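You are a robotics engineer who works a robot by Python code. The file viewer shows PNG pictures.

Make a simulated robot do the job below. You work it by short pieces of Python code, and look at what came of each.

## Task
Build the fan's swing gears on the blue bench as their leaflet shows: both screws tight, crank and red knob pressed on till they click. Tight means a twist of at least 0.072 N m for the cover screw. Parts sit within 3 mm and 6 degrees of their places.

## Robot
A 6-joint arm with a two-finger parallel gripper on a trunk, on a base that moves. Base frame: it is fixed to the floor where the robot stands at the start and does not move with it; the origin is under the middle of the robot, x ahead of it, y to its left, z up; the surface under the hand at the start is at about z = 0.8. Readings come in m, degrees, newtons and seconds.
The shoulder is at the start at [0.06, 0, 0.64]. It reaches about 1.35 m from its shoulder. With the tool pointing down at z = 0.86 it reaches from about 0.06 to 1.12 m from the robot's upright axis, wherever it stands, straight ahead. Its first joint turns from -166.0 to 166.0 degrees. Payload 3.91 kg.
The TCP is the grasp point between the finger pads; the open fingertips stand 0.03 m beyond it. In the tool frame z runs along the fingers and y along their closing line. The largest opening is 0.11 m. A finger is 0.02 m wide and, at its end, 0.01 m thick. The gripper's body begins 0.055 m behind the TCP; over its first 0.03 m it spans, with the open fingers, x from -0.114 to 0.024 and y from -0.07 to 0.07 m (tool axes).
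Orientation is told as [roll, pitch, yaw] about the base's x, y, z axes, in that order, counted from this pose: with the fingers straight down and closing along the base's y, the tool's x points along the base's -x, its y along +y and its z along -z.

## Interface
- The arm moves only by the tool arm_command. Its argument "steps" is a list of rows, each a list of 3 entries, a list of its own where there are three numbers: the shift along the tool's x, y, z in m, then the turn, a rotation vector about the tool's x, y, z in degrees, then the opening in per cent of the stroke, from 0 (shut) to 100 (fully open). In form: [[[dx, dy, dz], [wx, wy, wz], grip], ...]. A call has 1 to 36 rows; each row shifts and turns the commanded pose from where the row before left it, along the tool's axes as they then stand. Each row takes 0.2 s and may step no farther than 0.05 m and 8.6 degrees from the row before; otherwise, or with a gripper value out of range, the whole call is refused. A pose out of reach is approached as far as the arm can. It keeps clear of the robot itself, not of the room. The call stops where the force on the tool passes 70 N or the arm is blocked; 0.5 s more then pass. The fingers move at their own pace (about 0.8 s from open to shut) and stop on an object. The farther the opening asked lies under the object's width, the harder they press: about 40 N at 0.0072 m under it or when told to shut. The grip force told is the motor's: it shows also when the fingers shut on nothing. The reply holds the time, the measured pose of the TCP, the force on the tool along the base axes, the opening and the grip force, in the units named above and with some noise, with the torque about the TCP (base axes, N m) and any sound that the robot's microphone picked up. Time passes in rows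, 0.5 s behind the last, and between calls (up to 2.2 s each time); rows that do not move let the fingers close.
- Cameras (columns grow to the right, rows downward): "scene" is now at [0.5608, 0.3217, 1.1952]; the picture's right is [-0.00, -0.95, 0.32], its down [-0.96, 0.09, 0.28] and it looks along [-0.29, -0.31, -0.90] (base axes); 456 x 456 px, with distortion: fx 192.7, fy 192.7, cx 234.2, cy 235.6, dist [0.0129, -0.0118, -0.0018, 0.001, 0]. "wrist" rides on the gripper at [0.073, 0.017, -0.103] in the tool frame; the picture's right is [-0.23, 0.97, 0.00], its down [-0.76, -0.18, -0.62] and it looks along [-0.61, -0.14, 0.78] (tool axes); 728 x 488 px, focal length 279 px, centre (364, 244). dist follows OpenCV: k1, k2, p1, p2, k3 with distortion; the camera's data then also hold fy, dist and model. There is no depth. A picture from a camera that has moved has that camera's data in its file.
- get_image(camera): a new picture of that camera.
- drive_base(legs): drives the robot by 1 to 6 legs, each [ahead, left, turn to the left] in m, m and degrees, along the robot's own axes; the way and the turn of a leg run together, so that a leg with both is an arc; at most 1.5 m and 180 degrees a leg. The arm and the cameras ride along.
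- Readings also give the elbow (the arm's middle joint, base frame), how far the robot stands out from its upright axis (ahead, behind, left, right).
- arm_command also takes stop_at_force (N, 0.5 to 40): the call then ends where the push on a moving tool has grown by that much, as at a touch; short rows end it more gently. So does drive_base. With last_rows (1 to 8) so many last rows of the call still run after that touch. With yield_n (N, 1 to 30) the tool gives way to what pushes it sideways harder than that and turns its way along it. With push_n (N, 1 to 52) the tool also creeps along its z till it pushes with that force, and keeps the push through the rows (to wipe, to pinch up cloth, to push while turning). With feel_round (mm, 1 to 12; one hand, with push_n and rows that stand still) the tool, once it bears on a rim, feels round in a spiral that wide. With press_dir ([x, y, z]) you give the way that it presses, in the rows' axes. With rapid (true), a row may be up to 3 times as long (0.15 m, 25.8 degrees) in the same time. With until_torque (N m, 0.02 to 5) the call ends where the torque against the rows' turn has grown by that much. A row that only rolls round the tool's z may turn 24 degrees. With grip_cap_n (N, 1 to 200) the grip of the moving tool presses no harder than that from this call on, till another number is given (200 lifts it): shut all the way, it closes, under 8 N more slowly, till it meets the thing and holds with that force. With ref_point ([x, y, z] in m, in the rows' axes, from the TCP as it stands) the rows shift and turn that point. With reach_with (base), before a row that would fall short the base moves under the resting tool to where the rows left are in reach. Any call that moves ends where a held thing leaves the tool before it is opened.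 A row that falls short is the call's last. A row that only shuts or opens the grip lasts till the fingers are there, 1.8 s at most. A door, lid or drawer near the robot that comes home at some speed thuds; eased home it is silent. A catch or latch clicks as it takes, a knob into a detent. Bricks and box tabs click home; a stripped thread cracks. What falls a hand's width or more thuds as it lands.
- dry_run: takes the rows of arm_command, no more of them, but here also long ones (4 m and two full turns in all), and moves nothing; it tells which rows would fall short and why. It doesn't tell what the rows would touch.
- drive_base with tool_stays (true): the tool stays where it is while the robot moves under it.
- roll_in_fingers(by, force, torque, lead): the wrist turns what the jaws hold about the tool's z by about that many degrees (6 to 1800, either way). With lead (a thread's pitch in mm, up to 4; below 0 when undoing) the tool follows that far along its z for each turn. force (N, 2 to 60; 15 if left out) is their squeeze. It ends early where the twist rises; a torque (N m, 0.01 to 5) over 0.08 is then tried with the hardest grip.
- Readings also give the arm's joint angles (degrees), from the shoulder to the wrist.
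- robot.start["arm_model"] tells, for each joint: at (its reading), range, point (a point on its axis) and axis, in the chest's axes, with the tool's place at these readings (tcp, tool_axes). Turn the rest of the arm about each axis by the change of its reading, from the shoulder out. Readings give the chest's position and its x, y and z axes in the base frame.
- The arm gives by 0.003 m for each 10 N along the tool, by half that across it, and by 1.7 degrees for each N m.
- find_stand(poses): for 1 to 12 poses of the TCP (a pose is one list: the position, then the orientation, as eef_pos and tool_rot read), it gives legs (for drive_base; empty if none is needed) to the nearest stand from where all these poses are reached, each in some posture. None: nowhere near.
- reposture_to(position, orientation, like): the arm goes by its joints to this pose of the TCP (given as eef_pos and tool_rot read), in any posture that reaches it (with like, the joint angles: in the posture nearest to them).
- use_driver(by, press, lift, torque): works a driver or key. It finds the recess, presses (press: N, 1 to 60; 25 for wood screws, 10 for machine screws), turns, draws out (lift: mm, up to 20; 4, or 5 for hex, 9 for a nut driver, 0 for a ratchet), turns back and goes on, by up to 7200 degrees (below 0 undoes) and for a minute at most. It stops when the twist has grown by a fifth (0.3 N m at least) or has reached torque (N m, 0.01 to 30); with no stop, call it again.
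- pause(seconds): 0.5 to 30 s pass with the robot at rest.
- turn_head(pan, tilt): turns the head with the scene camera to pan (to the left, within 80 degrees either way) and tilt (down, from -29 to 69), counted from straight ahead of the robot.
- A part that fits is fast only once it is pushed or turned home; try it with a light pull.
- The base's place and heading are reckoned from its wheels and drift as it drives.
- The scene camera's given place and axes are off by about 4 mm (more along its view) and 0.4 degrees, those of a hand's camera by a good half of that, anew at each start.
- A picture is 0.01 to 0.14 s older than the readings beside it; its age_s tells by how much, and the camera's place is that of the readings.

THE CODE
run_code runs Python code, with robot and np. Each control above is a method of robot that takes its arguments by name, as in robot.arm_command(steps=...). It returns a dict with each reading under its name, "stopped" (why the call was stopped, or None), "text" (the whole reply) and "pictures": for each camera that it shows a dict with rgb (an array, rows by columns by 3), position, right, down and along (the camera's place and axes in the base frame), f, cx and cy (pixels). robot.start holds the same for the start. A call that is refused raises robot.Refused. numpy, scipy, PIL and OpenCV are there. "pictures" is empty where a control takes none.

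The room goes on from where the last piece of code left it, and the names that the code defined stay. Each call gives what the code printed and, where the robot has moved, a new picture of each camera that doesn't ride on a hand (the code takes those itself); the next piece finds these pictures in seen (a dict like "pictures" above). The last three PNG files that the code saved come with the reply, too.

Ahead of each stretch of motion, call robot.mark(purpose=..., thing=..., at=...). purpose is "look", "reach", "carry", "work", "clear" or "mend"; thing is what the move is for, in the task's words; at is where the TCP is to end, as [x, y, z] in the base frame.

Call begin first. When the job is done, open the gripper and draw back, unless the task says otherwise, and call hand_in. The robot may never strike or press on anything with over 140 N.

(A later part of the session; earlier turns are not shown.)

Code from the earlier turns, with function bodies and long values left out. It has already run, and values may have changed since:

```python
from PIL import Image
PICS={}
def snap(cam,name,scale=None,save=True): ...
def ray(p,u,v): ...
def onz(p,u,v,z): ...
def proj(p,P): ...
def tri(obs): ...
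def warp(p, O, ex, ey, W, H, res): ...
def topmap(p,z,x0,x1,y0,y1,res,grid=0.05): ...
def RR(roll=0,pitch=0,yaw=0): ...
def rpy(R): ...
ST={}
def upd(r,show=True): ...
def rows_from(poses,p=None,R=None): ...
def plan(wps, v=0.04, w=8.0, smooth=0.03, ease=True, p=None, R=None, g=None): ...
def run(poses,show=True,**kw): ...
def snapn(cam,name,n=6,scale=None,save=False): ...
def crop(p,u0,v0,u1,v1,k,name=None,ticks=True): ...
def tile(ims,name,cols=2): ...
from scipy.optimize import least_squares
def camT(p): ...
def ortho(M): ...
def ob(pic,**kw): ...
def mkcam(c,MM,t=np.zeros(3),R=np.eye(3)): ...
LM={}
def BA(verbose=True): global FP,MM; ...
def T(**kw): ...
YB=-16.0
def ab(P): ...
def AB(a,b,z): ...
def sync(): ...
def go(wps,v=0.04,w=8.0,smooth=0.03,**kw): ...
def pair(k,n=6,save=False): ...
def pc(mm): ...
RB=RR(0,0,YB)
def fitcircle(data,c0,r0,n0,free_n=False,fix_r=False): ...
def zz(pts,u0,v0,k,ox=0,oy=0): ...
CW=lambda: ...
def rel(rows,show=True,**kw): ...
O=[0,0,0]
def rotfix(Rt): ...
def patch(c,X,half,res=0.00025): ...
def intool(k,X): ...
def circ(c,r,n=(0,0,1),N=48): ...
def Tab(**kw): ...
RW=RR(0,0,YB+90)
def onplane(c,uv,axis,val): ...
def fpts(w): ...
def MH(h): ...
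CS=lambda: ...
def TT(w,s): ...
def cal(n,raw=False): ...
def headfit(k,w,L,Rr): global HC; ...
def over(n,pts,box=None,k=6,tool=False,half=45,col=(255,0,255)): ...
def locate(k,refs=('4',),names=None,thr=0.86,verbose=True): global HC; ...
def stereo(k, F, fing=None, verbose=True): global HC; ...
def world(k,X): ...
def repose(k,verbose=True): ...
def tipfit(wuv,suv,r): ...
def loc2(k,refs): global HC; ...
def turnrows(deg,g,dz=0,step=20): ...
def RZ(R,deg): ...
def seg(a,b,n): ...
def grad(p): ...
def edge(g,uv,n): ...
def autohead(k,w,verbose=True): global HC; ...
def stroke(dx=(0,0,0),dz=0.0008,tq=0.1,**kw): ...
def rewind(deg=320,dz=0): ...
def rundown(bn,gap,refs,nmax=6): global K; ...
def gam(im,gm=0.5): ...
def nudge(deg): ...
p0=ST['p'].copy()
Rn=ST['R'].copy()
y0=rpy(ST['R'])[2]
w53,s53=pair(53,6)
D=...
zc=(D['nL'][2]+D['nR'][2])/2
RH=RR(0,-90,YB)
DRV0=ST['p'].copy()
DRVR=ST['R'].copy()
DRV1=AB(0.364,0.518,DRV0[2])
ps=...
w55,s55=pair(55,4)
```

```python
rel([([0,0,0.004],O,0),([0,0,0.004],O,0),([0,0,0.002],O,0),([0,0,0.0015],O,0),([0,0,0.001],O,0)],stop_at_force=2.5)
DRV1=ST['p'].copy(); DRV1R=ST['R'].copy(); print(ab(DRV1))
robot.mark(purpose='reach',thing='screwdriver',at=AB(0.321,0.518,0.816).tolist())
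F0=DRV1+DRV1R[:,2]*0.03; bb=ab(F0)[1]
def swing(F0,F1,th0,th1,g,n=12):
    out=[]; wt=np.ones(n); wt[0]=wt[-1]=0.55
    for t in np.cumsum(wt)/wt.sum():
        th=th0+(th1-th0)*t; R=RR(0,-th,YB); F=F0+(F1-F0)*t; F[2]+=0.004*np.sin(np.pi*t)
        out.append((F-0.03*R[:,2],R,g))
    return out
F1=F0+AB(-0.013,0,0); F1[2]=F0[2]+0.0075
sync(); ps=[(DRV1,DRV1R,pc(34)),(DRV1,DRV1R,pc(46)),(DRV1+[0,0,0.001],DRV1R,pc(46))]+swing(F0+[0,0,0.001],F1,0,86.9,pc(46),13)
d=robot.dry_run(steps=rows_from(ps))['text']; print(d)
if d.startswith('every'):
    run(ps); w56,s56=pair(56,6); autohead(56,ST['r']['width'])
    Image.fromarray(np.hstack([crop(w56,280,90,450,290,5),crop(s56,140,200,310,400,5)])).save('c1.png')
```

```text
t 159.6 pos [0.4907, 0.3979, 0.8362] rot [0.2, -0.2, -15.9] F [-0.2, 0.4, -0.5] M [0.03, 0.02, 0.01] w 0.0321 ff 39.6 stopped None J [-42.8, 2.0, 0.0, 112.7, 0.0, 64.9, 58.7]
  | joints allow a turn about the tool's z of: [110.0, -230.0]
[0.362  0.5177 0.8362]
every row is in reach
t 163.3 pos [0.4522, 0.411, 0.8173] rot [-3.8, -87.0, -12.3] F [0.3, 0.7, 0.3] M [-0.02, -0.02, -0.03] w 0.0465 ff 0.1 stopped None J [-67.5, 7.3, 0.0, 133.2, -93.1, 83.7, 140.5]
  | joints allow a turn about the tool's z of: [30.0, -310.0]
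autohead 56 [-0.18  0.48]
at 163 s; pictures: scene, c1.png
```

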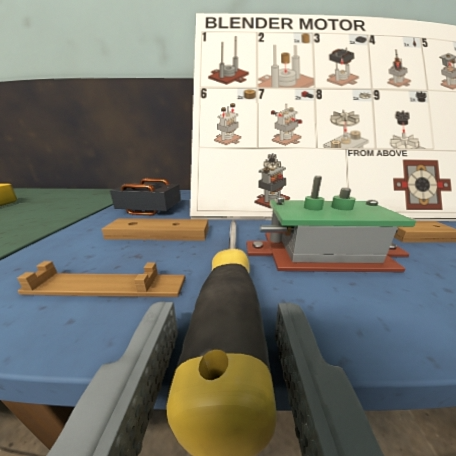

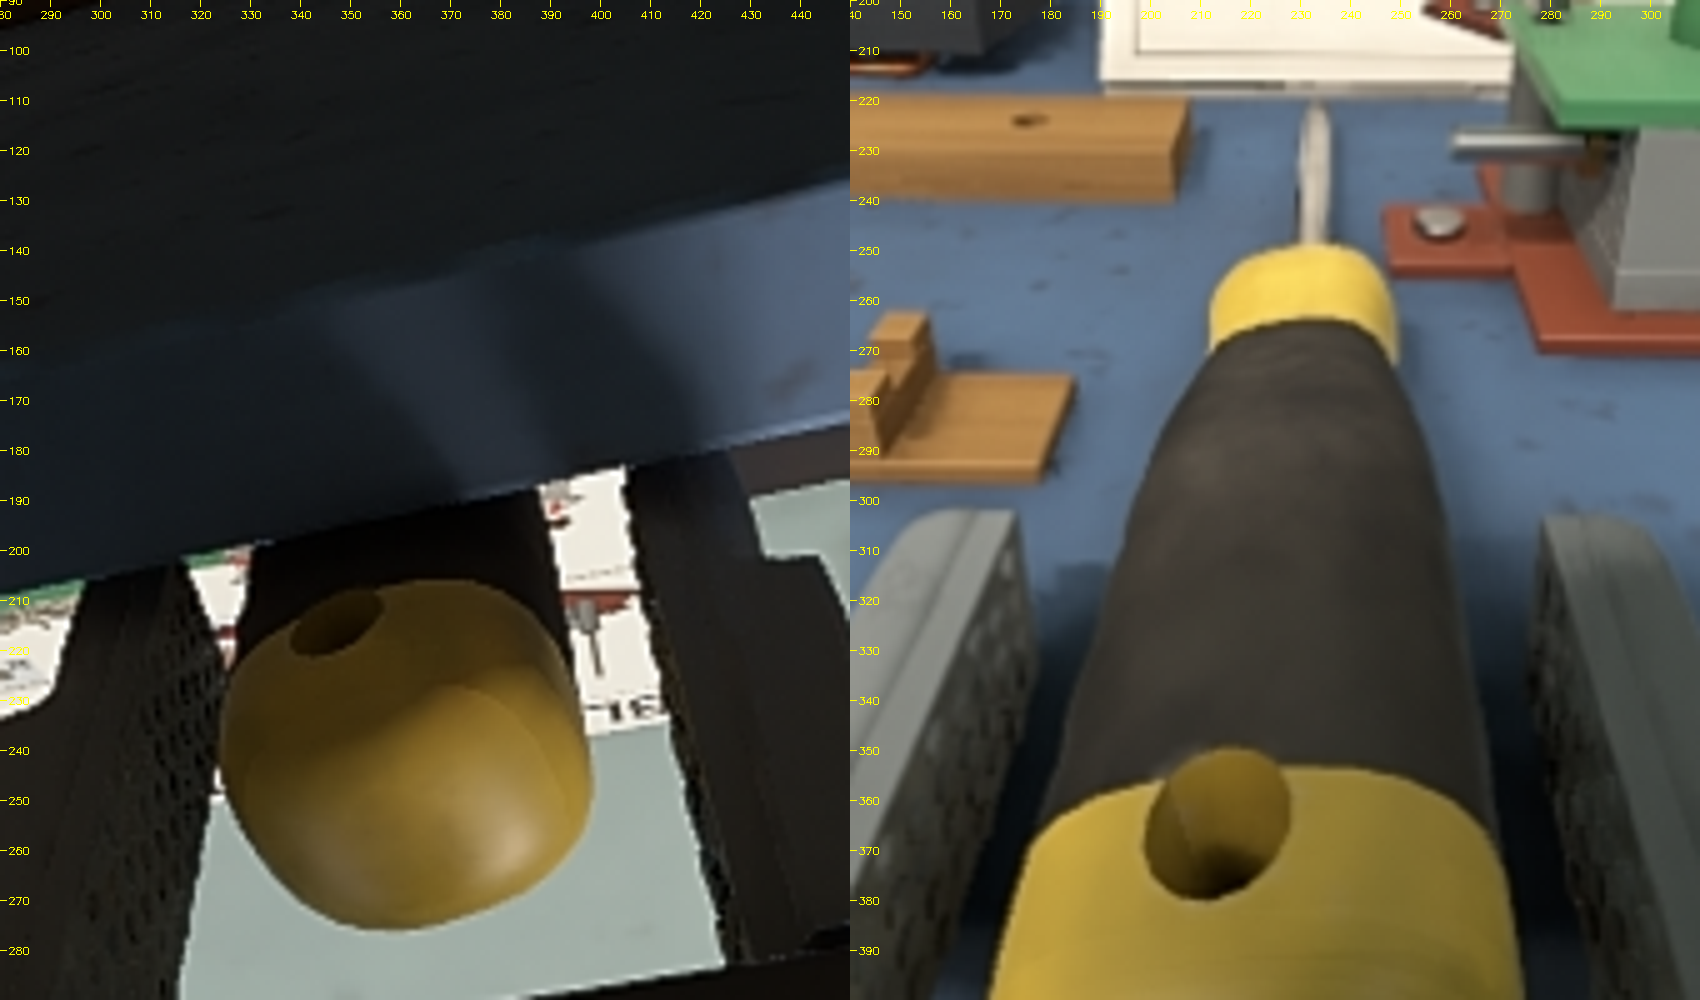

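```python
headfit(56,0.0465,(172.7,302),(278.8,303))
o1,d1=ray(CS(),213.5,364.7); o2,d2=ray(CW(),347.4,214.5)
s=least_squares(lambda t:[(o1+t[0]*d1)[2]-(o2+t[1]*d2)[2],np.linalg.norm(o1+t[0]*d1-o2-t[1]*d2)-0.031],[0.07,0.12])
P1=o1+s.x[0]*d1;P2=o2+s.x[1]*d2; Hc=(P1+P2)/2; print(P1,P2,Hc)
tp=onplane(CS(),(233.3,220),2,Hc[2]+0.1915); print('tip',tp,'angles',np.degrees((tp-Hc)[:2]/0.1915))
print('world',ab(world(56,Hc)),ab(world(56,tp)))
print('check gFR',proj(cal('s56'),LM['gFR']),'boL',proj(cal('s56'),LM['boL']),'tLF',proj(cal('s56'),LM['tLF']))
print('neck top',onplane(CS(),(232,263.5),2,Hc[2]+0.0637))
crop(s56,255,165,425,280,7,'c1')
```

```text
head [-0.01  0.7 ] [-0.4   0.    0.4  -0.01]
[-0.0161  0.0018 -0.0022] [ 0.0145 -0.0034 -0.0022] [-0.0008 -0.0008 -0.0022]
tip [ 0.0033 -0.0017  0.1893] angles [ 1.2239 -0.279 ]
world [0.3192 0.519  0.8182] [0.5103 0.5177 0.8042]
check gFR [[205.0077 228.9146]] boL [[259.506  242.5274]] tLF [[249.711  251.5026]]
neck top [-0.0109 -0.0023  0.0615]
at 163 s; pictures: c1.png
```

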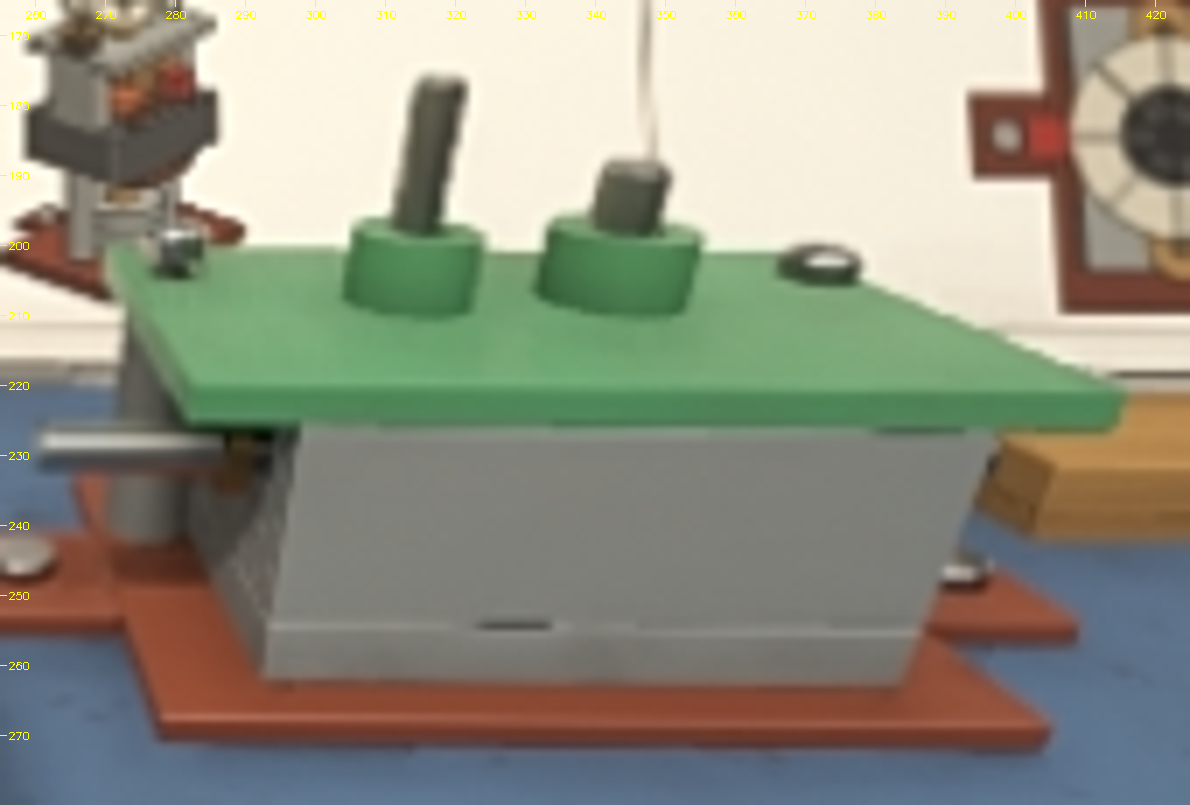

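```python
rel([([-0.0007,-0.0008,0],[0,0.9,0],pc(40)),(O,O,pc(38)),(O,O,0)],grip_cap_n=200)
assert 0.027<ST['r']['width']<0.035
DRV2=ST['p'].copy(); DRV2R=ST['R'].copy()
pair(57,4)
tg=np.array([LM['bL'][0],LM['bL'][1],0.8475+0.1893+0.016])
robot.mark(purpose='carry',thing='screwdriver',at=tg.tolist())
sync(); ps=[(DRV2+[0,0,0.008],DRV2R,0)]
ps+=plan([(DRV2+AB(-0.003,0,0.06),RR(0,-84,YB),0),(AB(0.345,0.505,1.02),RR(0,-45,YB),0),(AB(0.42,0.48,1.062),RR(0,-13,YB),0),(tg,RB,0)],v=0.04,w=8,smooth=0.03,p=ps[-1][0],R=DRV2R)
print(np.array([ab(p+R[:,2]*0.1893) for p,R,_ in ps]))
d=robot.dry_run(steps=rows_from(ps))['text']; print(d)
if d.startswith('every'):
    run(ps); w58,s58=pair(58,8); autohead(58,ST['r']['width']); loc2(58,('4','6'))
    m=[circ(intool(58,LM['bL']+[0,0,0.011]),0.0044,N=12),np.array([[0,0,0.1893]])]
    tile([over('w58',m,tool=True,half=35,k=10),over('s58',m,tool=True,half=35,k=10)],'c1')
```

```text
t 164.3 pos [0.4521, 0.4099, 0.8167] rot [-5.0, -86.0, -11.2] F [-1.1, 0.4, 0.0] M [0.02, 0.0, -0.04] w 0.0325 ff 39.8 stopped None J [-67.4, 6.8, 0.0, 133.2, -92.4, 82.9, 139.7]
  | mean force: [-0.34, 0.49, 0.1]
  | joints allow a turn about the tool's z of: [30.0, -310.0]
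[[0.5104 0.5179 0.8115]
 [0.5091 0.5182 0.8287]
 [0.5082 0.5179 0.8562]
 [0.5075 0.5154 0.8609]
 [0.5044 0.5127 0.8652]
 [0.4978 0.5099 0.8711]
 [0.4883 0.5072 0.8786]
 [0.4801 0.5033 0.8826]
 [0.4772 0.4975 0.8783]
 [0.4734 0.4913 0.8751]
 [0.4682 0.4853 0.875 ]
 [0.4631 0.4796 0.8739]
 [0.4606 0.4754 0.8668]
 [0.4595 0.4733 0.8635]]
every row is in reach
t 167.7 pos [0.5703, 0.326, 1.0529] rot [0.2, -0.2, -15.9] F [0.0, 0.9, -1.0] M [0.06, -0.02, 0.01] w 0.0321 ff 39.7 stopped None J [-32.6, 0.6, 0.0, 91.2, 0.0, 87.7, 48.6]
  | joints allow a turn about the tool's z of: [120.0, -220.0]
autohead 58 [-0.22  0.08]
repose 58 [0.459  0.47   1.0522] [  0.4   -0.17 -15.85] rms 0.41 ['w:tRF', 's:tRF', 'w:tRB', 's:tRB', 'w:tLF', 's:tLF', 'w:tLB', 's:tLB', 'w:pFR', 'w:pFL', 'w:kFR', 's:kFR', 'w:kFL', 's:kFL', 'w:kBR', 's:kBR', 's:gFR', 'w:gBR', 's:gBR']
at 168 s; pictures: scene, c1.png
```

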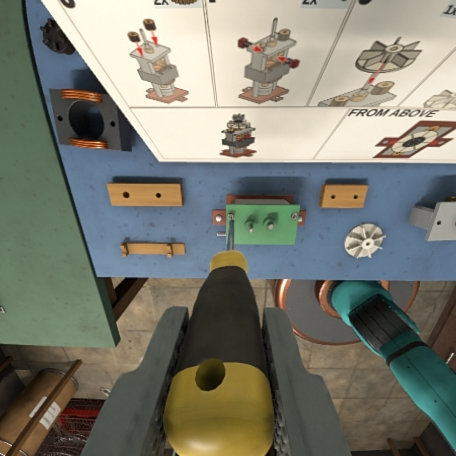

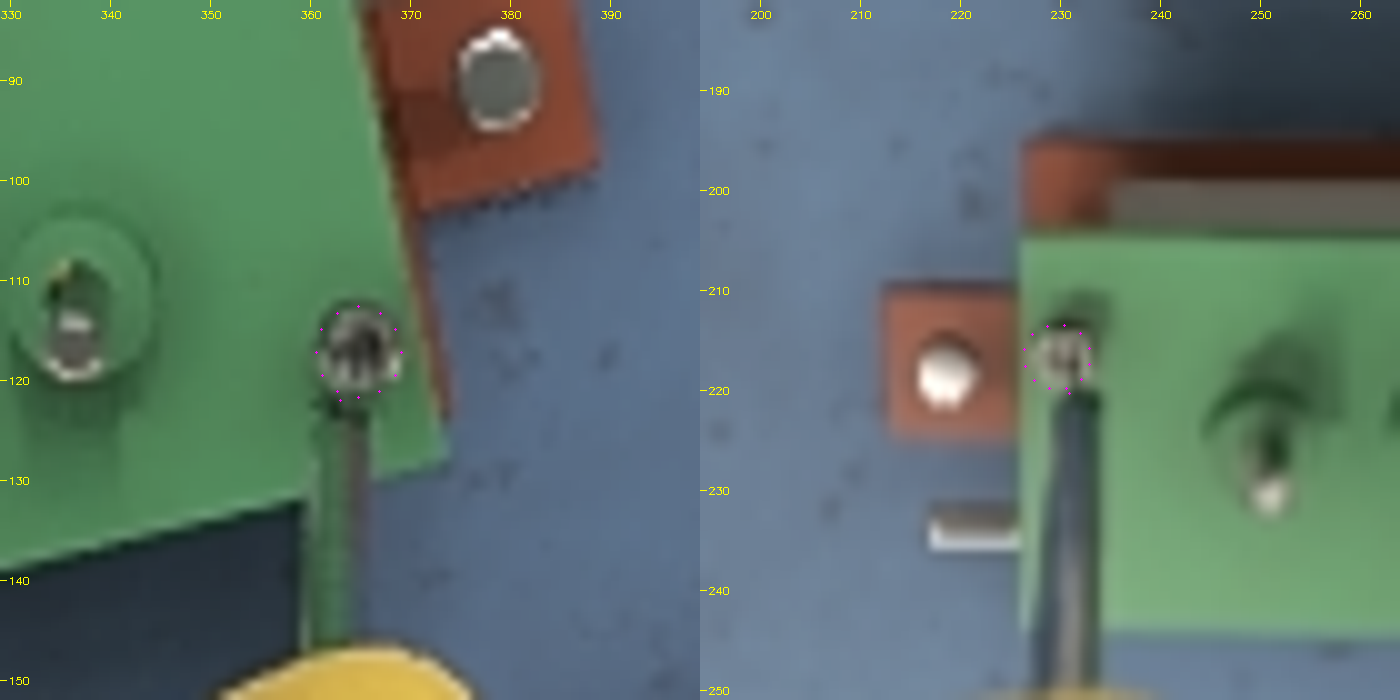

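```python
Q=stereo(58,dict(tip=((363,121.3),(231.8,219.8)),scr=((365,117),(230.2,216.9)),bolt=((378.8,90.5),(218.6,218.9)),ysh=((336.4,117),(251,230.6))),fing=(0.0321,(187.7,307),(263,307.7)))
repose(58); print(Q,intool(58,LM['bL']+[0,0,0.011]),intool(58,LM['boL']))
def line2(wa,wb,sa,sb,zs):
    o1,a=ray(CW(),*wa);_,b=ray(CW(),*wb);n1=np.cross(a,b);o2,a=ray(CS(),*sa);_,b=ray(CS(),*sb);n2=np.cross(a,b)
    return [np.linalg.solve([n1,n2,[0,0,1]],[n1@o1,n2@o2,z]) for z in zs]
Image.fromarray(np.hstack([crop(w58,310,110,420,290,5),crop(s58,160,210,280,390,5)])).save('c1.png')
```

```text
head [-0.05  0.01] gaps [0.0, 0.0001, 0.0001, 0.0]
repose 58 [0.4588 0.47   1.0527] [  0.34  -0.17 -15.86] rms 0.19 ['w:tRF', 's:tRF', 'w:tRB', 's:tRB', 'w:tLF', 's:tLF', 'w:tLB', 's:tLB', 'w:pFR', 'w:pFL', 'w:kFR', 's:kFR', 'w:kFL', 's:kFL', 'w:kBR', 's:kBR', 's:gFR', 'w:gBR', 's:gBR']
{'tip': array([-0.0001, -0.0001,  0.1925]), 'scr': array([0.0001, 0.0022, 0.2059]), 'bolt': array([0.0142, 0.0211, 0.2433]), 'ysh': array([ 0.0114, -0.0239,  0.1855])} [-0.0001  0.0021  0.2056] [0.0138 0.0213 0.246 ]
at 168 s; pictures: c1.png
```

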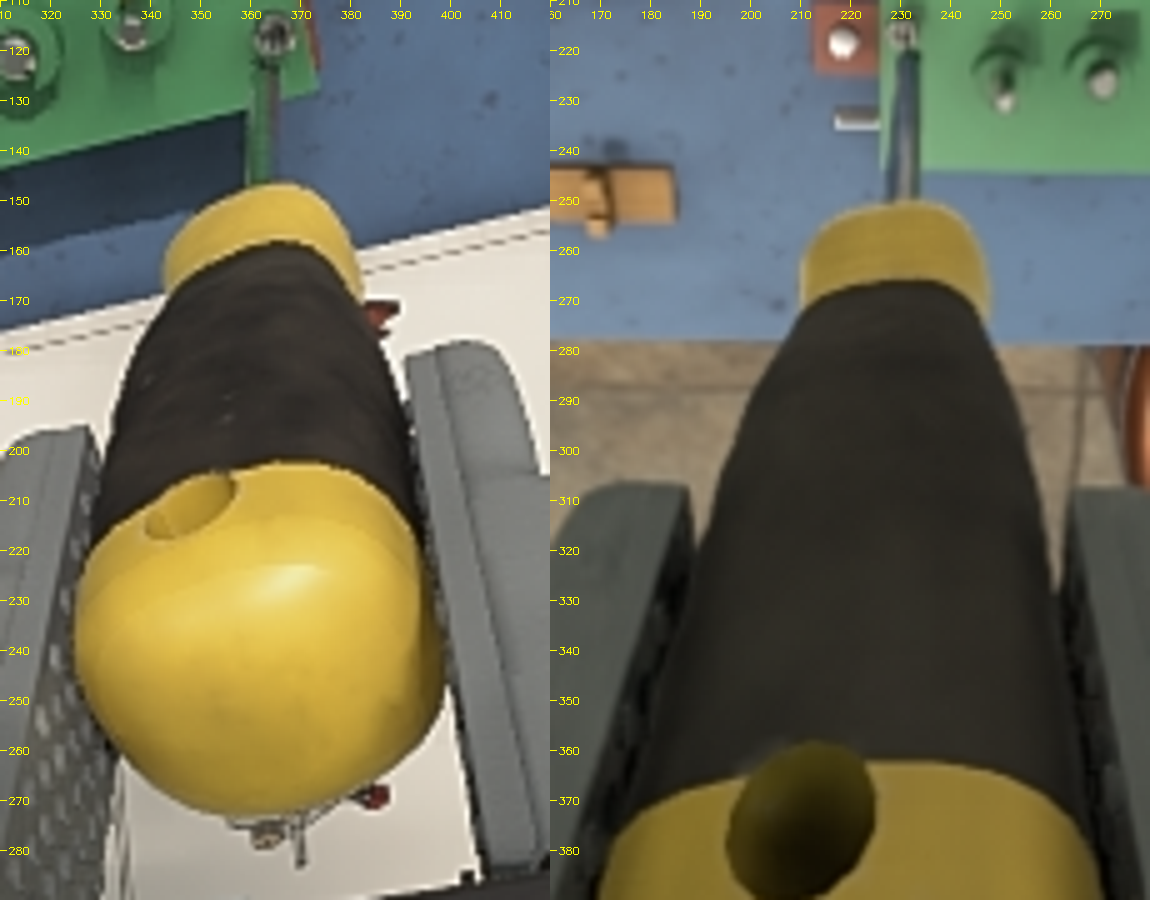

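```python
robot.mark(purpose='work',thing='first cover screw',at=[LM['bL'][0],LM['bL'][1],1.034])
rel([([0.0001,0.0022,0.004],O,0),([0,0,0.004],O,0)])
pair(59,6); loc2(59,('58',)); e=intool(59,LM['bL']+[0,0,0.011]); print(e)
if np.linalg.norm(e[:2])<0.0016:
    r=upd(robot.use_driver(by=2000,press=10,lift=4,torque=0.14)); sync()
    pair(60,8); autohead(60,ST['r']['width']); loc2(60,('58','4'))
    m=[circ(intool(60,LM['bL']+[0,0,0.0087]),0.0044,N=12),np.array([[0,0,0.1915]])]
    tile([over('w60',m,tool=True,half=30,k=10),over('s60',m,tool=True,half=30,k=10)],'c1')
```

```text
t 168.6 pos [0.5707, 0.3299, 1.0447] rot [0.2, -0.2, -15.9] F [-0.5, -0.3, 0.3] M [0.0, -0.01, -0.01] w 0.0321 ff 39.8 stopped None J [-32.9, 0.8, 0.0, 91.8, -0.1, 86.9, 48.8]
  | joints allow a turn about the tool's z of: [120.0, -220.0]
repose 59 [0.4584 0.4737 1.0449] [  0.2   -0.21 -15.87] rms 0.12 ['w:tRF', 's:tRF', 'w:tRB', 's:tRB', 'w:tLF', 's:tLF', 'w:tLB', 's:tLB', 'w:pFR', 'w:pFL', 'w:kFR', 's:kFR', 'w:kFL', 's:kFL', 'w:kBR', 's:kBR', 's:gFR', 'w:gBR', 's:gBR']
[-0.0004 -0.001   0.1978]
t 231.5 pos [0.571, 0.3302, 1.0375] rot [0.4, 0.4, -95.2] F [0.1, -1.0, -0.7] M [-0.02, 0.02, -0.01] w 0.0321 ff 40.1 stopped None J [-32.8, 0.7, 0.0, 92.8, 0.0, 85.8, 128.0]
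  | turned: 858.0
autohead 60 [-0.12 -0.44]
repose 60 [0.4597 0.4695 1.037 ] [  0.34   1.31 -95.04] rms 0.5 ['s:boR', 's:tRF', 'w:tLF', 's:tLF', 'w:tLB', 'w:pFL', 's:kFR', 's:kFL', 's:kBR', 'w:gFR', 'w:gBR', 's:gBR']
at 232 s; pictures: scene, c1.png
```

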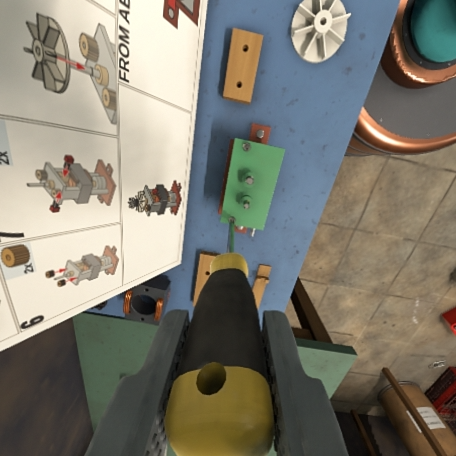

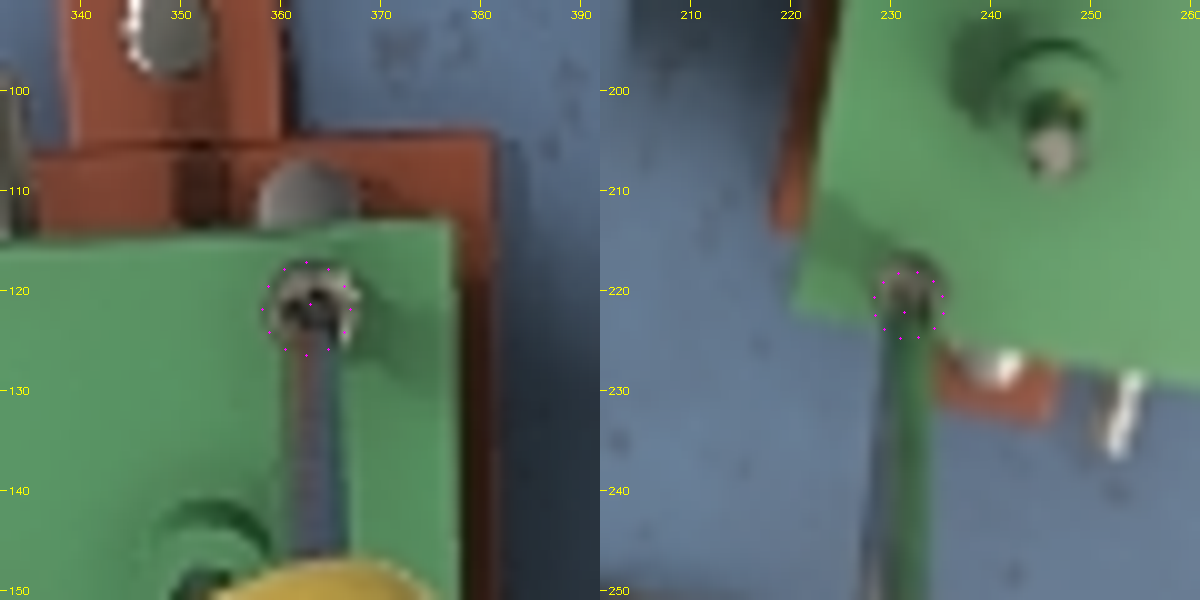

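```python
r=upd(robot.use_driver(by=1000,press=10,lift=4,torque=0.14)); sync(); print(r['text'])
pair(61,8); autohead(61,ST['r']['width']); loc2(61,('58','60','4'))
m=[circ(intool(61,LM['bL']+[0,0,0.0087]),0.0044,N=12),np.array([[0,0,0.1915]])]
tile([over('w61',m,tool=True,half=25,k=10),over('s61',m,tool=True,half=25,k=10)],'c1')
```

```text
t 256.0 pos [0.5727, 0.3287, 1.0316] rot [0.4, 0.2, 47.6] F [-0.1, -0.4, -0.2] M [-0.03, 0.06, -0.07] w 0.0321 ff 40.0 stopped the twist has grown J [-32.6, 1.0, 0.0, 93.1, 0.3, 86.0, -14.9]
  | turned: 391.0
  | stopped: the twist has grown
time_s: 256.0
eef_pos: [0.5727, 0.3287, 1.0316]
tool_rot: [0.4, 0.2, 47.6]
force: [-0.1, -0.4, -0.2]
moment: [-0.03, 0.06, -0.07]
width: 0.0321
finger_force: 40.0
joint angles: [-32.6, 1.0, 0.0, 93.1, 0.3, 86.0, -14.9]
elbow: [0.1068, 0.033, 1.2332]
robot x, y, heading: [0.0014, 0.0033, 0.1]
stands out: [0.676, 0.305, 0.435, 0.305]
chest position: [0.0612, 0.001, 0.6391]
chest axes: [[1.0, 0.0, -0.0029], [0.0, 1.0, -0.0012], [0.0029, 0.0012, 1.0]]
head pan, tilt: [-0.1, 22.1]
turned: 391.0
stopped: the twist has grown
autohead 61 [0.42 0.18]
repose 61 [0.4615 0.473  1.0302] [ 0.3   0.3  47.59] rms 0.58 ['w:tLF', 's:tLF', 'w:tLB', 's:tLB', 'w:pFL', 's:pFL', 's:kFL', 's:kBR', 's:gFR', 's:gBR']
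at 256 s; pictures: scene, c1.png
```

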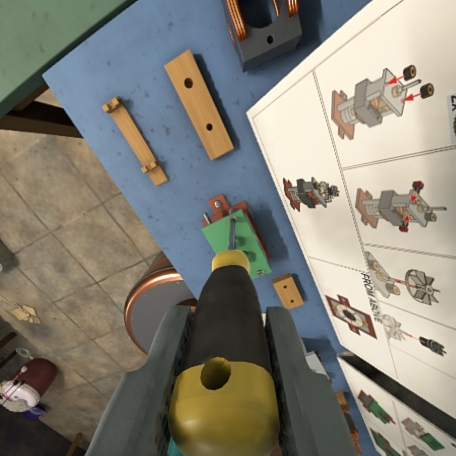

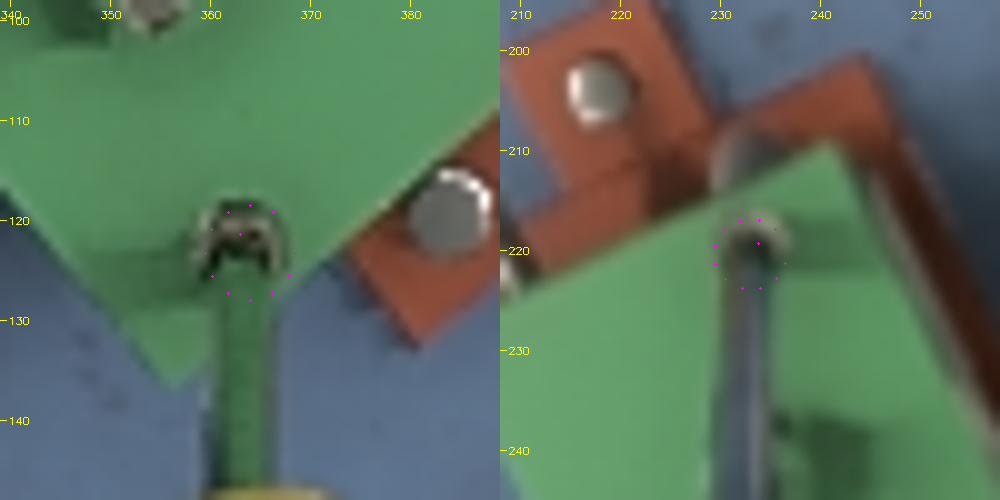

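```python
def nudge2(deg,**kw):
    r=rel([(O,[0,0,deg/2],0),(O,[0,0,deg/2],0)],show=False,**kw)
    known=('time_s','eef_pos','tool_rot','force:','moment:','width','finger_force','joint','elbow','robot x','stands out','chest','head pan')
    print('J7',r['joint angles'][6],'z',r['eef_pos'][2],'F',r['force'],'M',r['moment'],[l for l in r['text'].split('\n') if not l.startswith(known)]); return r['moment'][2]
def snug(n=6,deg=2.5):
    rel([([0,0,0.0008],O,0),(O,O,0),(O,O,0)],push_n=9)
    ms=[]
    for i in range(n):
        ms.append(nudge2(deg,push_n=9))
        if ms[-1]>=0.15 or (len(ms)>1 and np.mean(ms[-2:])>=0.115): break
    return ms
ms=snug(4)
```

```text
t 256.8 pos [0.5723, 0.3267, 1.0324] rot [0.3, -0.1, 47.4] F [-0.2, 0.1, 10.4] M [-0.01, 0.03, -0.03] w 0.0321 ff 39.9 stopped None J [-32.5, 0.9, 0.0, 93.2, 0.3, 85.8, -15.0]
  | mean force: [0.16, 0.05, 9.39]
  | joints allow a turn about the tool's z of: [180.0, -150.0]
J7 -13.1 z 1.0324 F [-1.1, -0.5, 8.4] M [0.01, 0.08, 0.04] []
J7 -10.5 z 1.0319 F [0.4, -0.4, 9.4] M [-0.01, 0.01, 0.04] []
J7 -8.1 z 1.0319 F [0.3, 0.0, 9.0] M [-0.06, 0.05, 0.04] []
J7 -5.2 z 1.032 F [0.4, 0.2, 8.3] M [0.11, -0.12, 0.03] []
at 260 s; pictures: scene
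```

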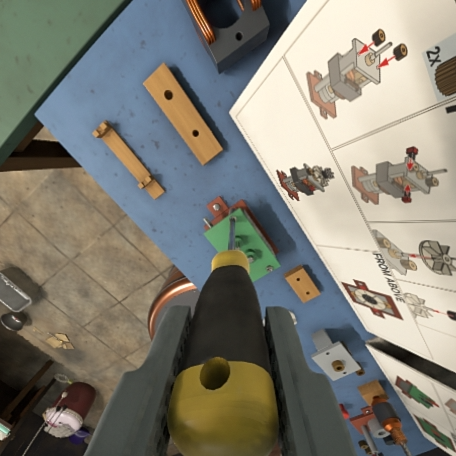

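```python
def nudge3(deg,tq):
    r=rel([(O,[0,0,deg/3],0)]*3,show=False,push_n=10,until_torque=tq)
    known=('time_s','eef_pos','tool_rot','force:','moment:','width','finger_force','joint','elbow','robot x','stands out','chest','head pan')
    print('J7',r['joint angles'][6],'z',r['eef_pos'][2],'F',r['force'],'M',r['moment'],[l for l in r['text'].split('\n') if not l.startswith(known)]); return r
for i in range(4):
    r=nudge3(5,0.14); ms.append(r['moment'][2])
    if r['stopped'] or ms[-1]>=0.15 or np.mean(ms[-2:])>=0.115: break
pair(62,4)
Image.fromarray(np.hstack([crop(PICS['w58'],310,110,420,290,3),crop(PICS['w61'],310,110,420,290,3),crop(PICS['w62'],310,110,420,290,3)])).save('c1.png')
```

```text
J7 -3.0 z 1.0306 F [-0.5, -0.8, -1.2] M [-0.06, -0.01, 0.01] ['stopped in row 3: the torque grew by the amount asked; the commanded pose is now the measured one']
at 262 s; pictures: scene, c1.png
```

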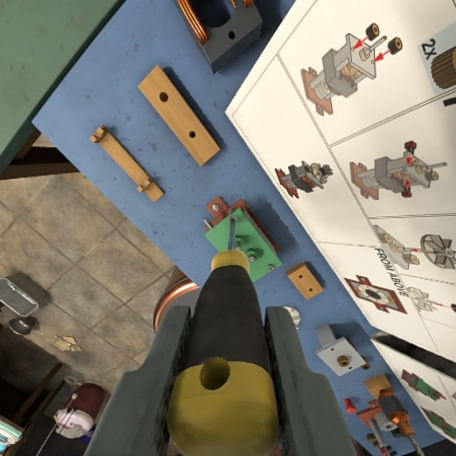

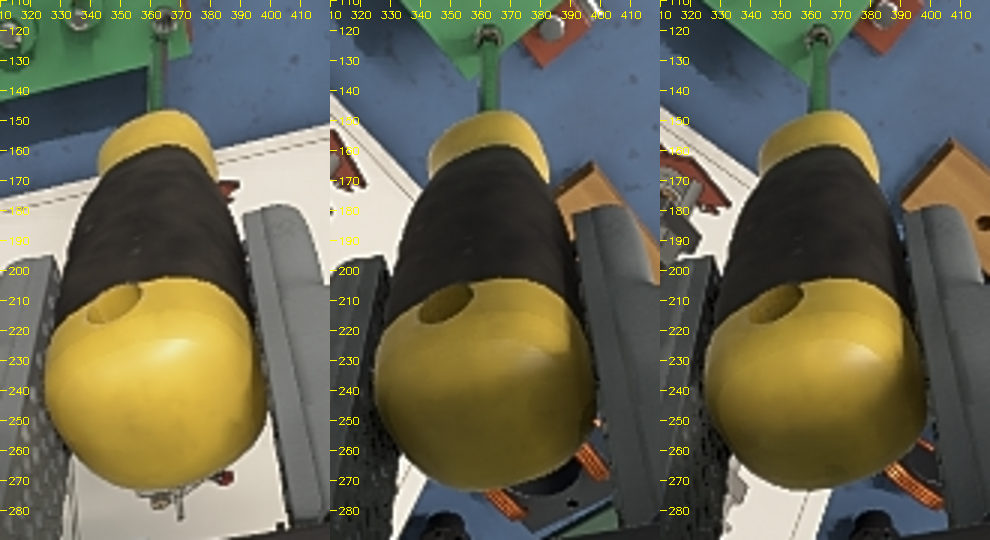

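```python
r=rel([([0,0,0.0008],O,0),(O,O,0),(O,[0,0,2],0),(O,[0,0,2],0)],push_n=10)
```

```text
t 262.8 pos [0.5731, 0.3276, 1.0305] rot [0.5, 0.3, 32.4] F [-1.1, -0.9, 9.2] M [0.02, 0.13, 0.28] w 0.0321 ff 39.8 stopped None J [-32.5, 1.1, 0.0, 93.1, 0.4, 86.0, 0.1]
  | joints allow a turn about the tool's z of: [170.0, -170.0]
at 263 s; pictures: scene
```

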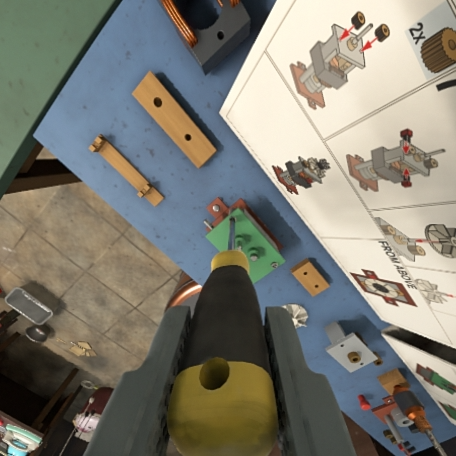

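```python
tg=np.array([LM['bR'][0],LM['bR'][1],1.043])
robot.mark(purpose='reach',thing='second cover screw',at=tg.tolist())
p0=ST['p'].copy(); sync(); Rn=RZ(ST['R'],-2.5)
ps=[(p0+[0,0,0.003],Rn,0),(p0+[0,0,0.008],Rn,0),(p0+[0,0,0.016],Rn,0)]
ps+=plan([(p0+AB(0.002,-0.012,0.038),RR(0.15,0.1,32),0),(tg+AB(0.002,0.015,0.022),RR(0.1,0.1,24),0),(tg,RR(0.1,0.1,22),0)],v=0.022,smooth=0.012,p=ps[-1][0],R=Rn)
run(ps)
pair(63,8); autohead(63,ST['r']['width']); loc2(63,('58','61','4')); print(intool(63,LM['bR']+[0,0,0.009]))
m=[circ(intool(63,LM['bR']+[0,0,0.009]),0.0044,N=12),np.array([[0,0,0.1915]])]
tile([over('w63',m,tool=True,half=25,k=12),over('s63',m,tool=True,half=25,k=12)],'c1')
```

```text
t 265.0 pos [0.5466, 0.2473, 1.041] rot [-0.2, -0.3, 21.5] F [-0.3, 0.1, -2.1] M [0.01, 0.03, -0.01] w 0.0321 ff 40.1 stopped None J [-27.1, -5.2, 0.0, 98.6, -0.3, 86.1, 5.6]
  | joints allow a turn about the tool's z of: [160.0, -170.0]
autohead 63 [0.14 0.22]
repose 63 [0.4583 0.3888 1.0393] [-0.19 -0.34 21.58] rms 0.27 ['s:boR', 'w:tRF', 's:tRF', 'w:tRB', 's:tRB', 's:tLF', 'w:tLB', 's:tLB', 'w:pFR', 'w:pFL', 'w:kFR', 's:kFR', 's:kFL', 'w:kBR', 's:kBR', 's:gFR', 'w:gBR', 's:gBR']
[ 0.0001 -0.0003  0.1943]
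at 265 s; pictures: scene, c1.png
```

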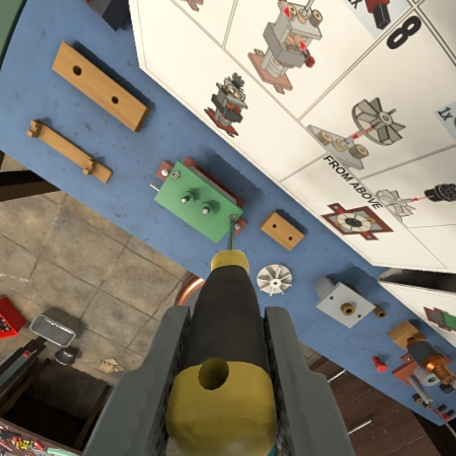

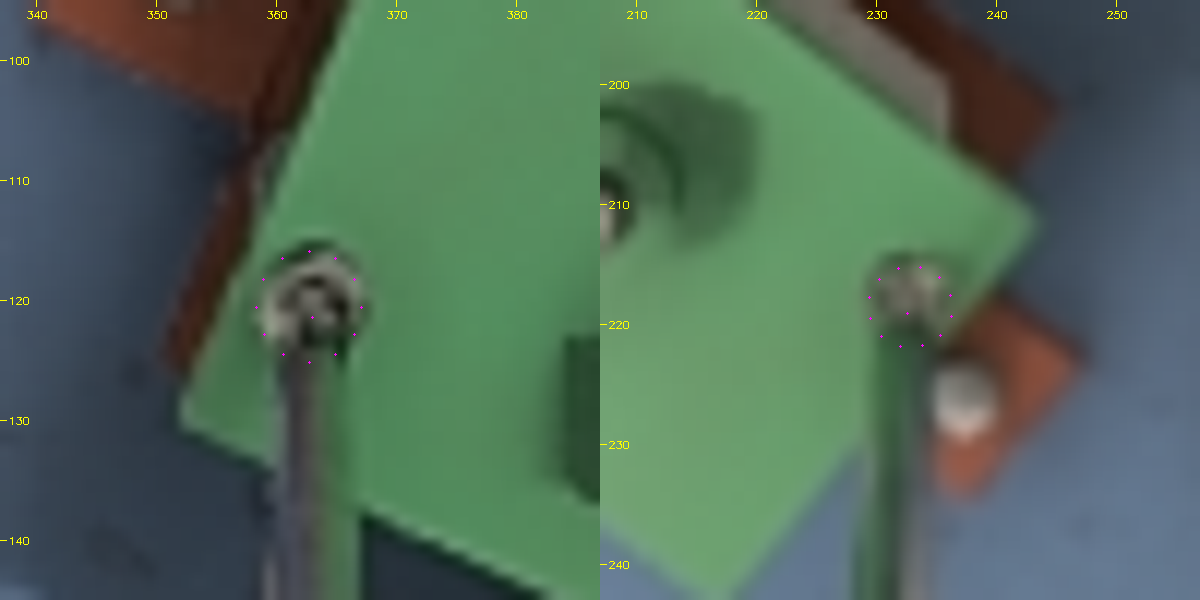

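```python
robot.mark(purpose='work',thing='second cover screw',at=[LM['bR'][0],LM['bR'][1],1.032])
r=upd(robot.use_driver(by=600,press=10,lift=4,torque=0.15)); sync()
pair(64,8); autohead(64,ST['r']['width']); loc2(64,('58','60','63','4'))
m=[circ(intool(64,LM['bR']+[0,0,0.0087]),0.0044,N=12),np.array([[0,0,0.1915]])]
tile([over('w64',m,tool=True,half=20,k=10),over('s64',m,tool=True,half=20,k=10)],'c1')
```

```text
t 287.0 pos [0.5493, 0.2485, 1.0321] rot [-0.1, 0.0, -56.7] F [-1.6, 0.5, 1.2] M [0.01, 0.02, -0.01] w 0.0321 ff 39.6 stopped the twist has grown J [-26.9, -4.8, 0.0, 99.2, 0.0, 85.6, 83.6]
  | turned: 3.0
  | stopped: the twist has grown
autohead 64 [-0.28 -0.26]
repose 64 [0.4596 0.3907 1.0323] [ -0.1    0.03 -56.66] rms 0.47 ['w:tRF', 's:tRF', 'w:tRB', 's:tRB', 'w:pFR', 's:pFR', 'w:kFR', 's:kFR', 's:kFL', 's:kBR', 's:gFR', 's:gBR']
at 287 s; pictures: scene, c1.png
```

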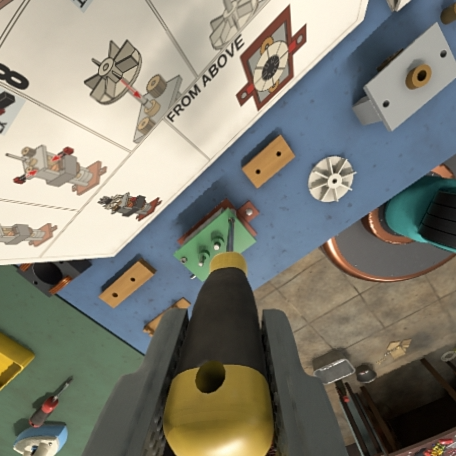

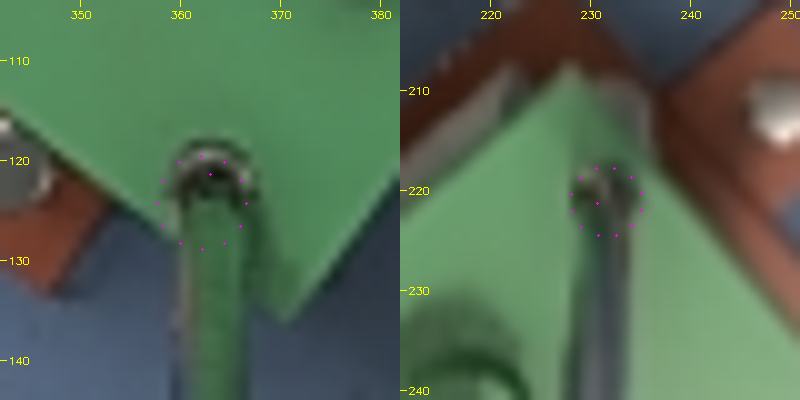

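```python
r=rel([([0,0,0.0008],O,0),(O,O,0),(O,[0,0,1],0),(O,[0,0,1],0)],push_n=10); ms=[r['moment'][2]]
for i in range(9):
    if ms[-1]>=0.125 or (len(ms)>1 and np.mean(ms[-2:])>=0.11): break
    ms.append(nudge2(1.6 if ms[-1]<0.07 else 1.0,push_n=10))
```

```text
t 288.2 pos [0.5489, 0.2484, 1.0321] rot [-0.1, 0.0, -58.3] F [0.0, -0.4, 10.6] M [0.03, 0.02, -0.01] w 0.0321 ff 40.2 stopped None J [-26.9, -4.8, 0.0, 99.3, 0.0, 85.4, 85.3]
  | joints allow a turn about the tool's z of: [80.0, -250.0]
J7 87.1 z 1.032 F [-0.5, -1.2, 10.4] M [-0.03, 0.01, 0.03] []
J7 88.4 z 1.032 F [0.6, -0.1, 10.6] M [-0.02, 0.03, 0.05] []
J7 90.1 z 1.032 F [-0.4, -0.9, 10.2] M [-0.04, 0.0, 0.06] []
J7 91.1 z 1.032 F [-0.7, -0.4, 9.2] M [-0.02, -0.01, 0.34] []
at 291 s; pictures: scene
```

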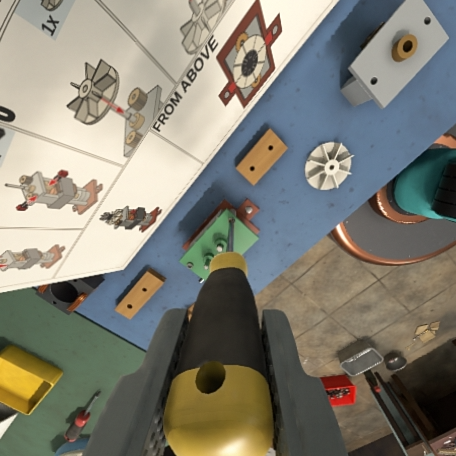

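```python
robot.mark(purpose='carry',thing='screwdriver',at=DRV2.tolist())
p0=ST['p'].copy(); sync(); Rn=RZ(ST['R'],-2.5)
ps=[(p0+[0,0,0.003],Rn,0),(p0+[0,0,0.008],Rn,0),(p0+[0,0,0.018],Rn,0)]
def bytip(a,b,z,R): return (AB(a,b,z)-R[:,2]*0.1905,R,0)
ps+=plan([bytip(0.462,0.395,0.885,RR(0,0,-58)),bytip(0.475,0.47,0.895,RR(0,-22,-32)),bytip(0.495,0.512,0.88,RR(0,-52,YB)),(DRV2+AB(-0.002,0,0.05),RR(0,-84,YB),0),(DRV2+[0,0,0.012],DRV2R,0)],v=0.04,w=8,smooth=0.02,p=ps[-1][0],R=Rn)
print(np.array([ab(p+R[:,2]*0.1905) for p,R,_ in ps]).round(3).tolist())
d=robot.dry_run(steps=rows_from(ps))['text']; print(d)
if d.startswith('every'):
    run(ps); print(ab(ST['p']),ab(DRV2),rotfix(DRV2R))
    pair(65,4); Image.fromarray(np.hstack([crop(PICS['s57'],150,160,430,456,2),crop(PICS['s65'],150,160,430,456,2)])).save('c1.png')
```

```text
[[0.459, 0.39, 0.845], [0.459, 0.39, 0.85], [0.459, 0.39, 0.86], [0.46, 0.394, 0.876], [0.464, 0.406, 0.885], [0.467, 0.421, 0.886], [0.47, 0.437, 0.888], [0.473, 0.456, 0.892], [0.477, 0.471, 0.892], [0.484, 0.479, 0.886], [0.49, 0.488, 0.882], [0.493, 0.498, 0.88], [0.495, 0.509, 0.879], [0.502, 0.513, 0.872], [0.508, 0.515, 0.863], [0.51, 0.516, 0.856], [0.51, 0.518, 0.85], [0.51, 0.518, 0.831], [0.512, 0.518, 0.815]]
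every row is in reach
t 295.6 pos [0.4538, 0.4123, 0.8252] rot [-4.2, -85.9, -12.6] F [-0.1, 0.1, -1.1] M [0.02, 0.06, 0.01] w 0.0321 ff 40.2 stopped None J [-67.3, 6.6, 0.0, 132.2, -91.6, 83.2, 138.6]
  | joints allow a turn about the tool's z of: [30.0, -310.0]
[0.3226 0.5214 0.8252] [0.3216 0.5186 0.8167] [-0.5965 -0.1076 -0.0905]
at 296 s; pictures: scene, c1.png
```

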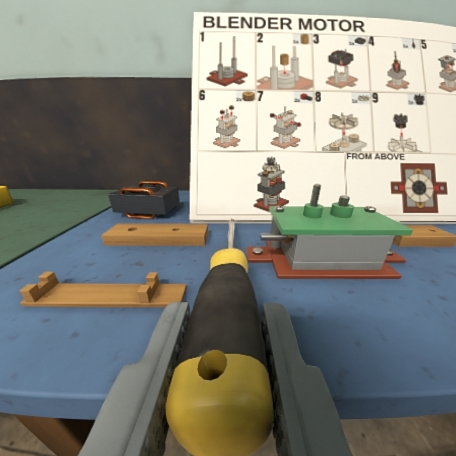

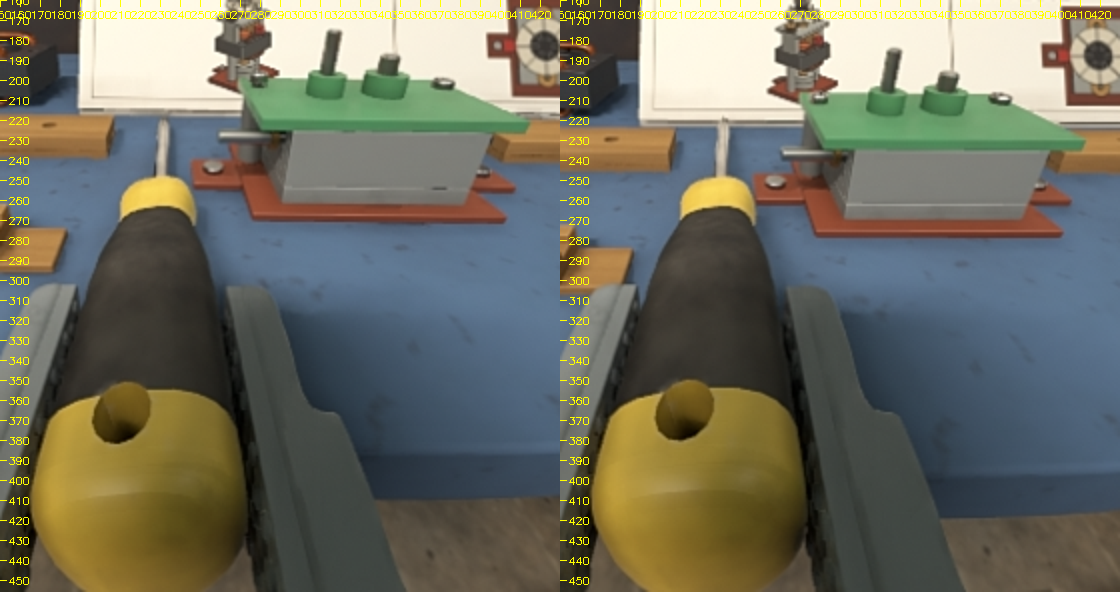

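```python
p0=ST['p'].copy(); sync(); Rn=ST['R'].copy()
run([(p0+AB(-0.0003*i,-0.0004*i,-z),Rn,0) for i,z in enumerate([0.003,0.006,0.008,0.0095])],stop_at_force=2.5)
p1=ST['p'].copy(); R1=ST['R'].copy()
# top grasp: same place on the handle as before
Gt=p1+R1@(DRV2R.T@(DRV1-DRV2)); Gt[2]=DRV1[2]+0.0005; print(ab(Gt))
robot.mark(purpose='reach',thing='screwdriver',at=Gt.tolist())
sync(); ps=[(p1,R1,pc(34)),(p1,R1,pc(46)),(p1+[0,0,0.001],R1,pc(46))]+swing(p1+R1[:,2]*0.03+[0,0,0.001],Gt-[0,0,0.03],86,0,pc(46),13)
d=robot.dry_run(steps=rows_from(ps))['text']; print(d)
if d.startswith('every'):
    run(ps); pair(66,4); autohead(66,ST['r']['width'])
    Image.fromarray(np.hstack([crop(PICS['w55'],260,60,460,300,2),crop(PICS['w66'],260,60,460,300,2)])).save('c1.png')
```

```text
t 297.1 pos [0.4546, 0.4108, 0.8185] rot [-4.8, -85.9, -12.1] F [0.1, -0.6, -1.2] M [0.02, 0.05, 0.01] w 0.0321 ff 39.6 stopped stopped in row 4: the force on the tool changed by as much as was asked; the commanded pose now lies on the row's line, as far along as the tool got J [-67.2, 7.1, 0.0, 132.6, -91.7, 83.1, 139.4]
  | joints allow a turn about the tool's z of: [30.0, -310.0]
  | stopped in row 4: the force on the tool changed by as much as was asked; the commanded pose now lies on the row's line, as far along as the tool got
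[0.3642 0.5188 0.8367]
every row is in reach
t 300.8 pos [0.4928, 0.399, 0.8353] rot [0.1, 0.0, -15.7] F [0.0, 0.3, -0.7] M [0.01, 0.02, 0.02] w 0.0459 ff 0.0 stopped None J [-42.8, 2.2, 0.0, 112.7, -0.1, 64.8, 58.6]
  | joints allow a turn about the tool's z of: [110.0, -230.0]
autohead 66 [-0.2  -0.02]
at 301 s; pictures: scene, c1.png
```

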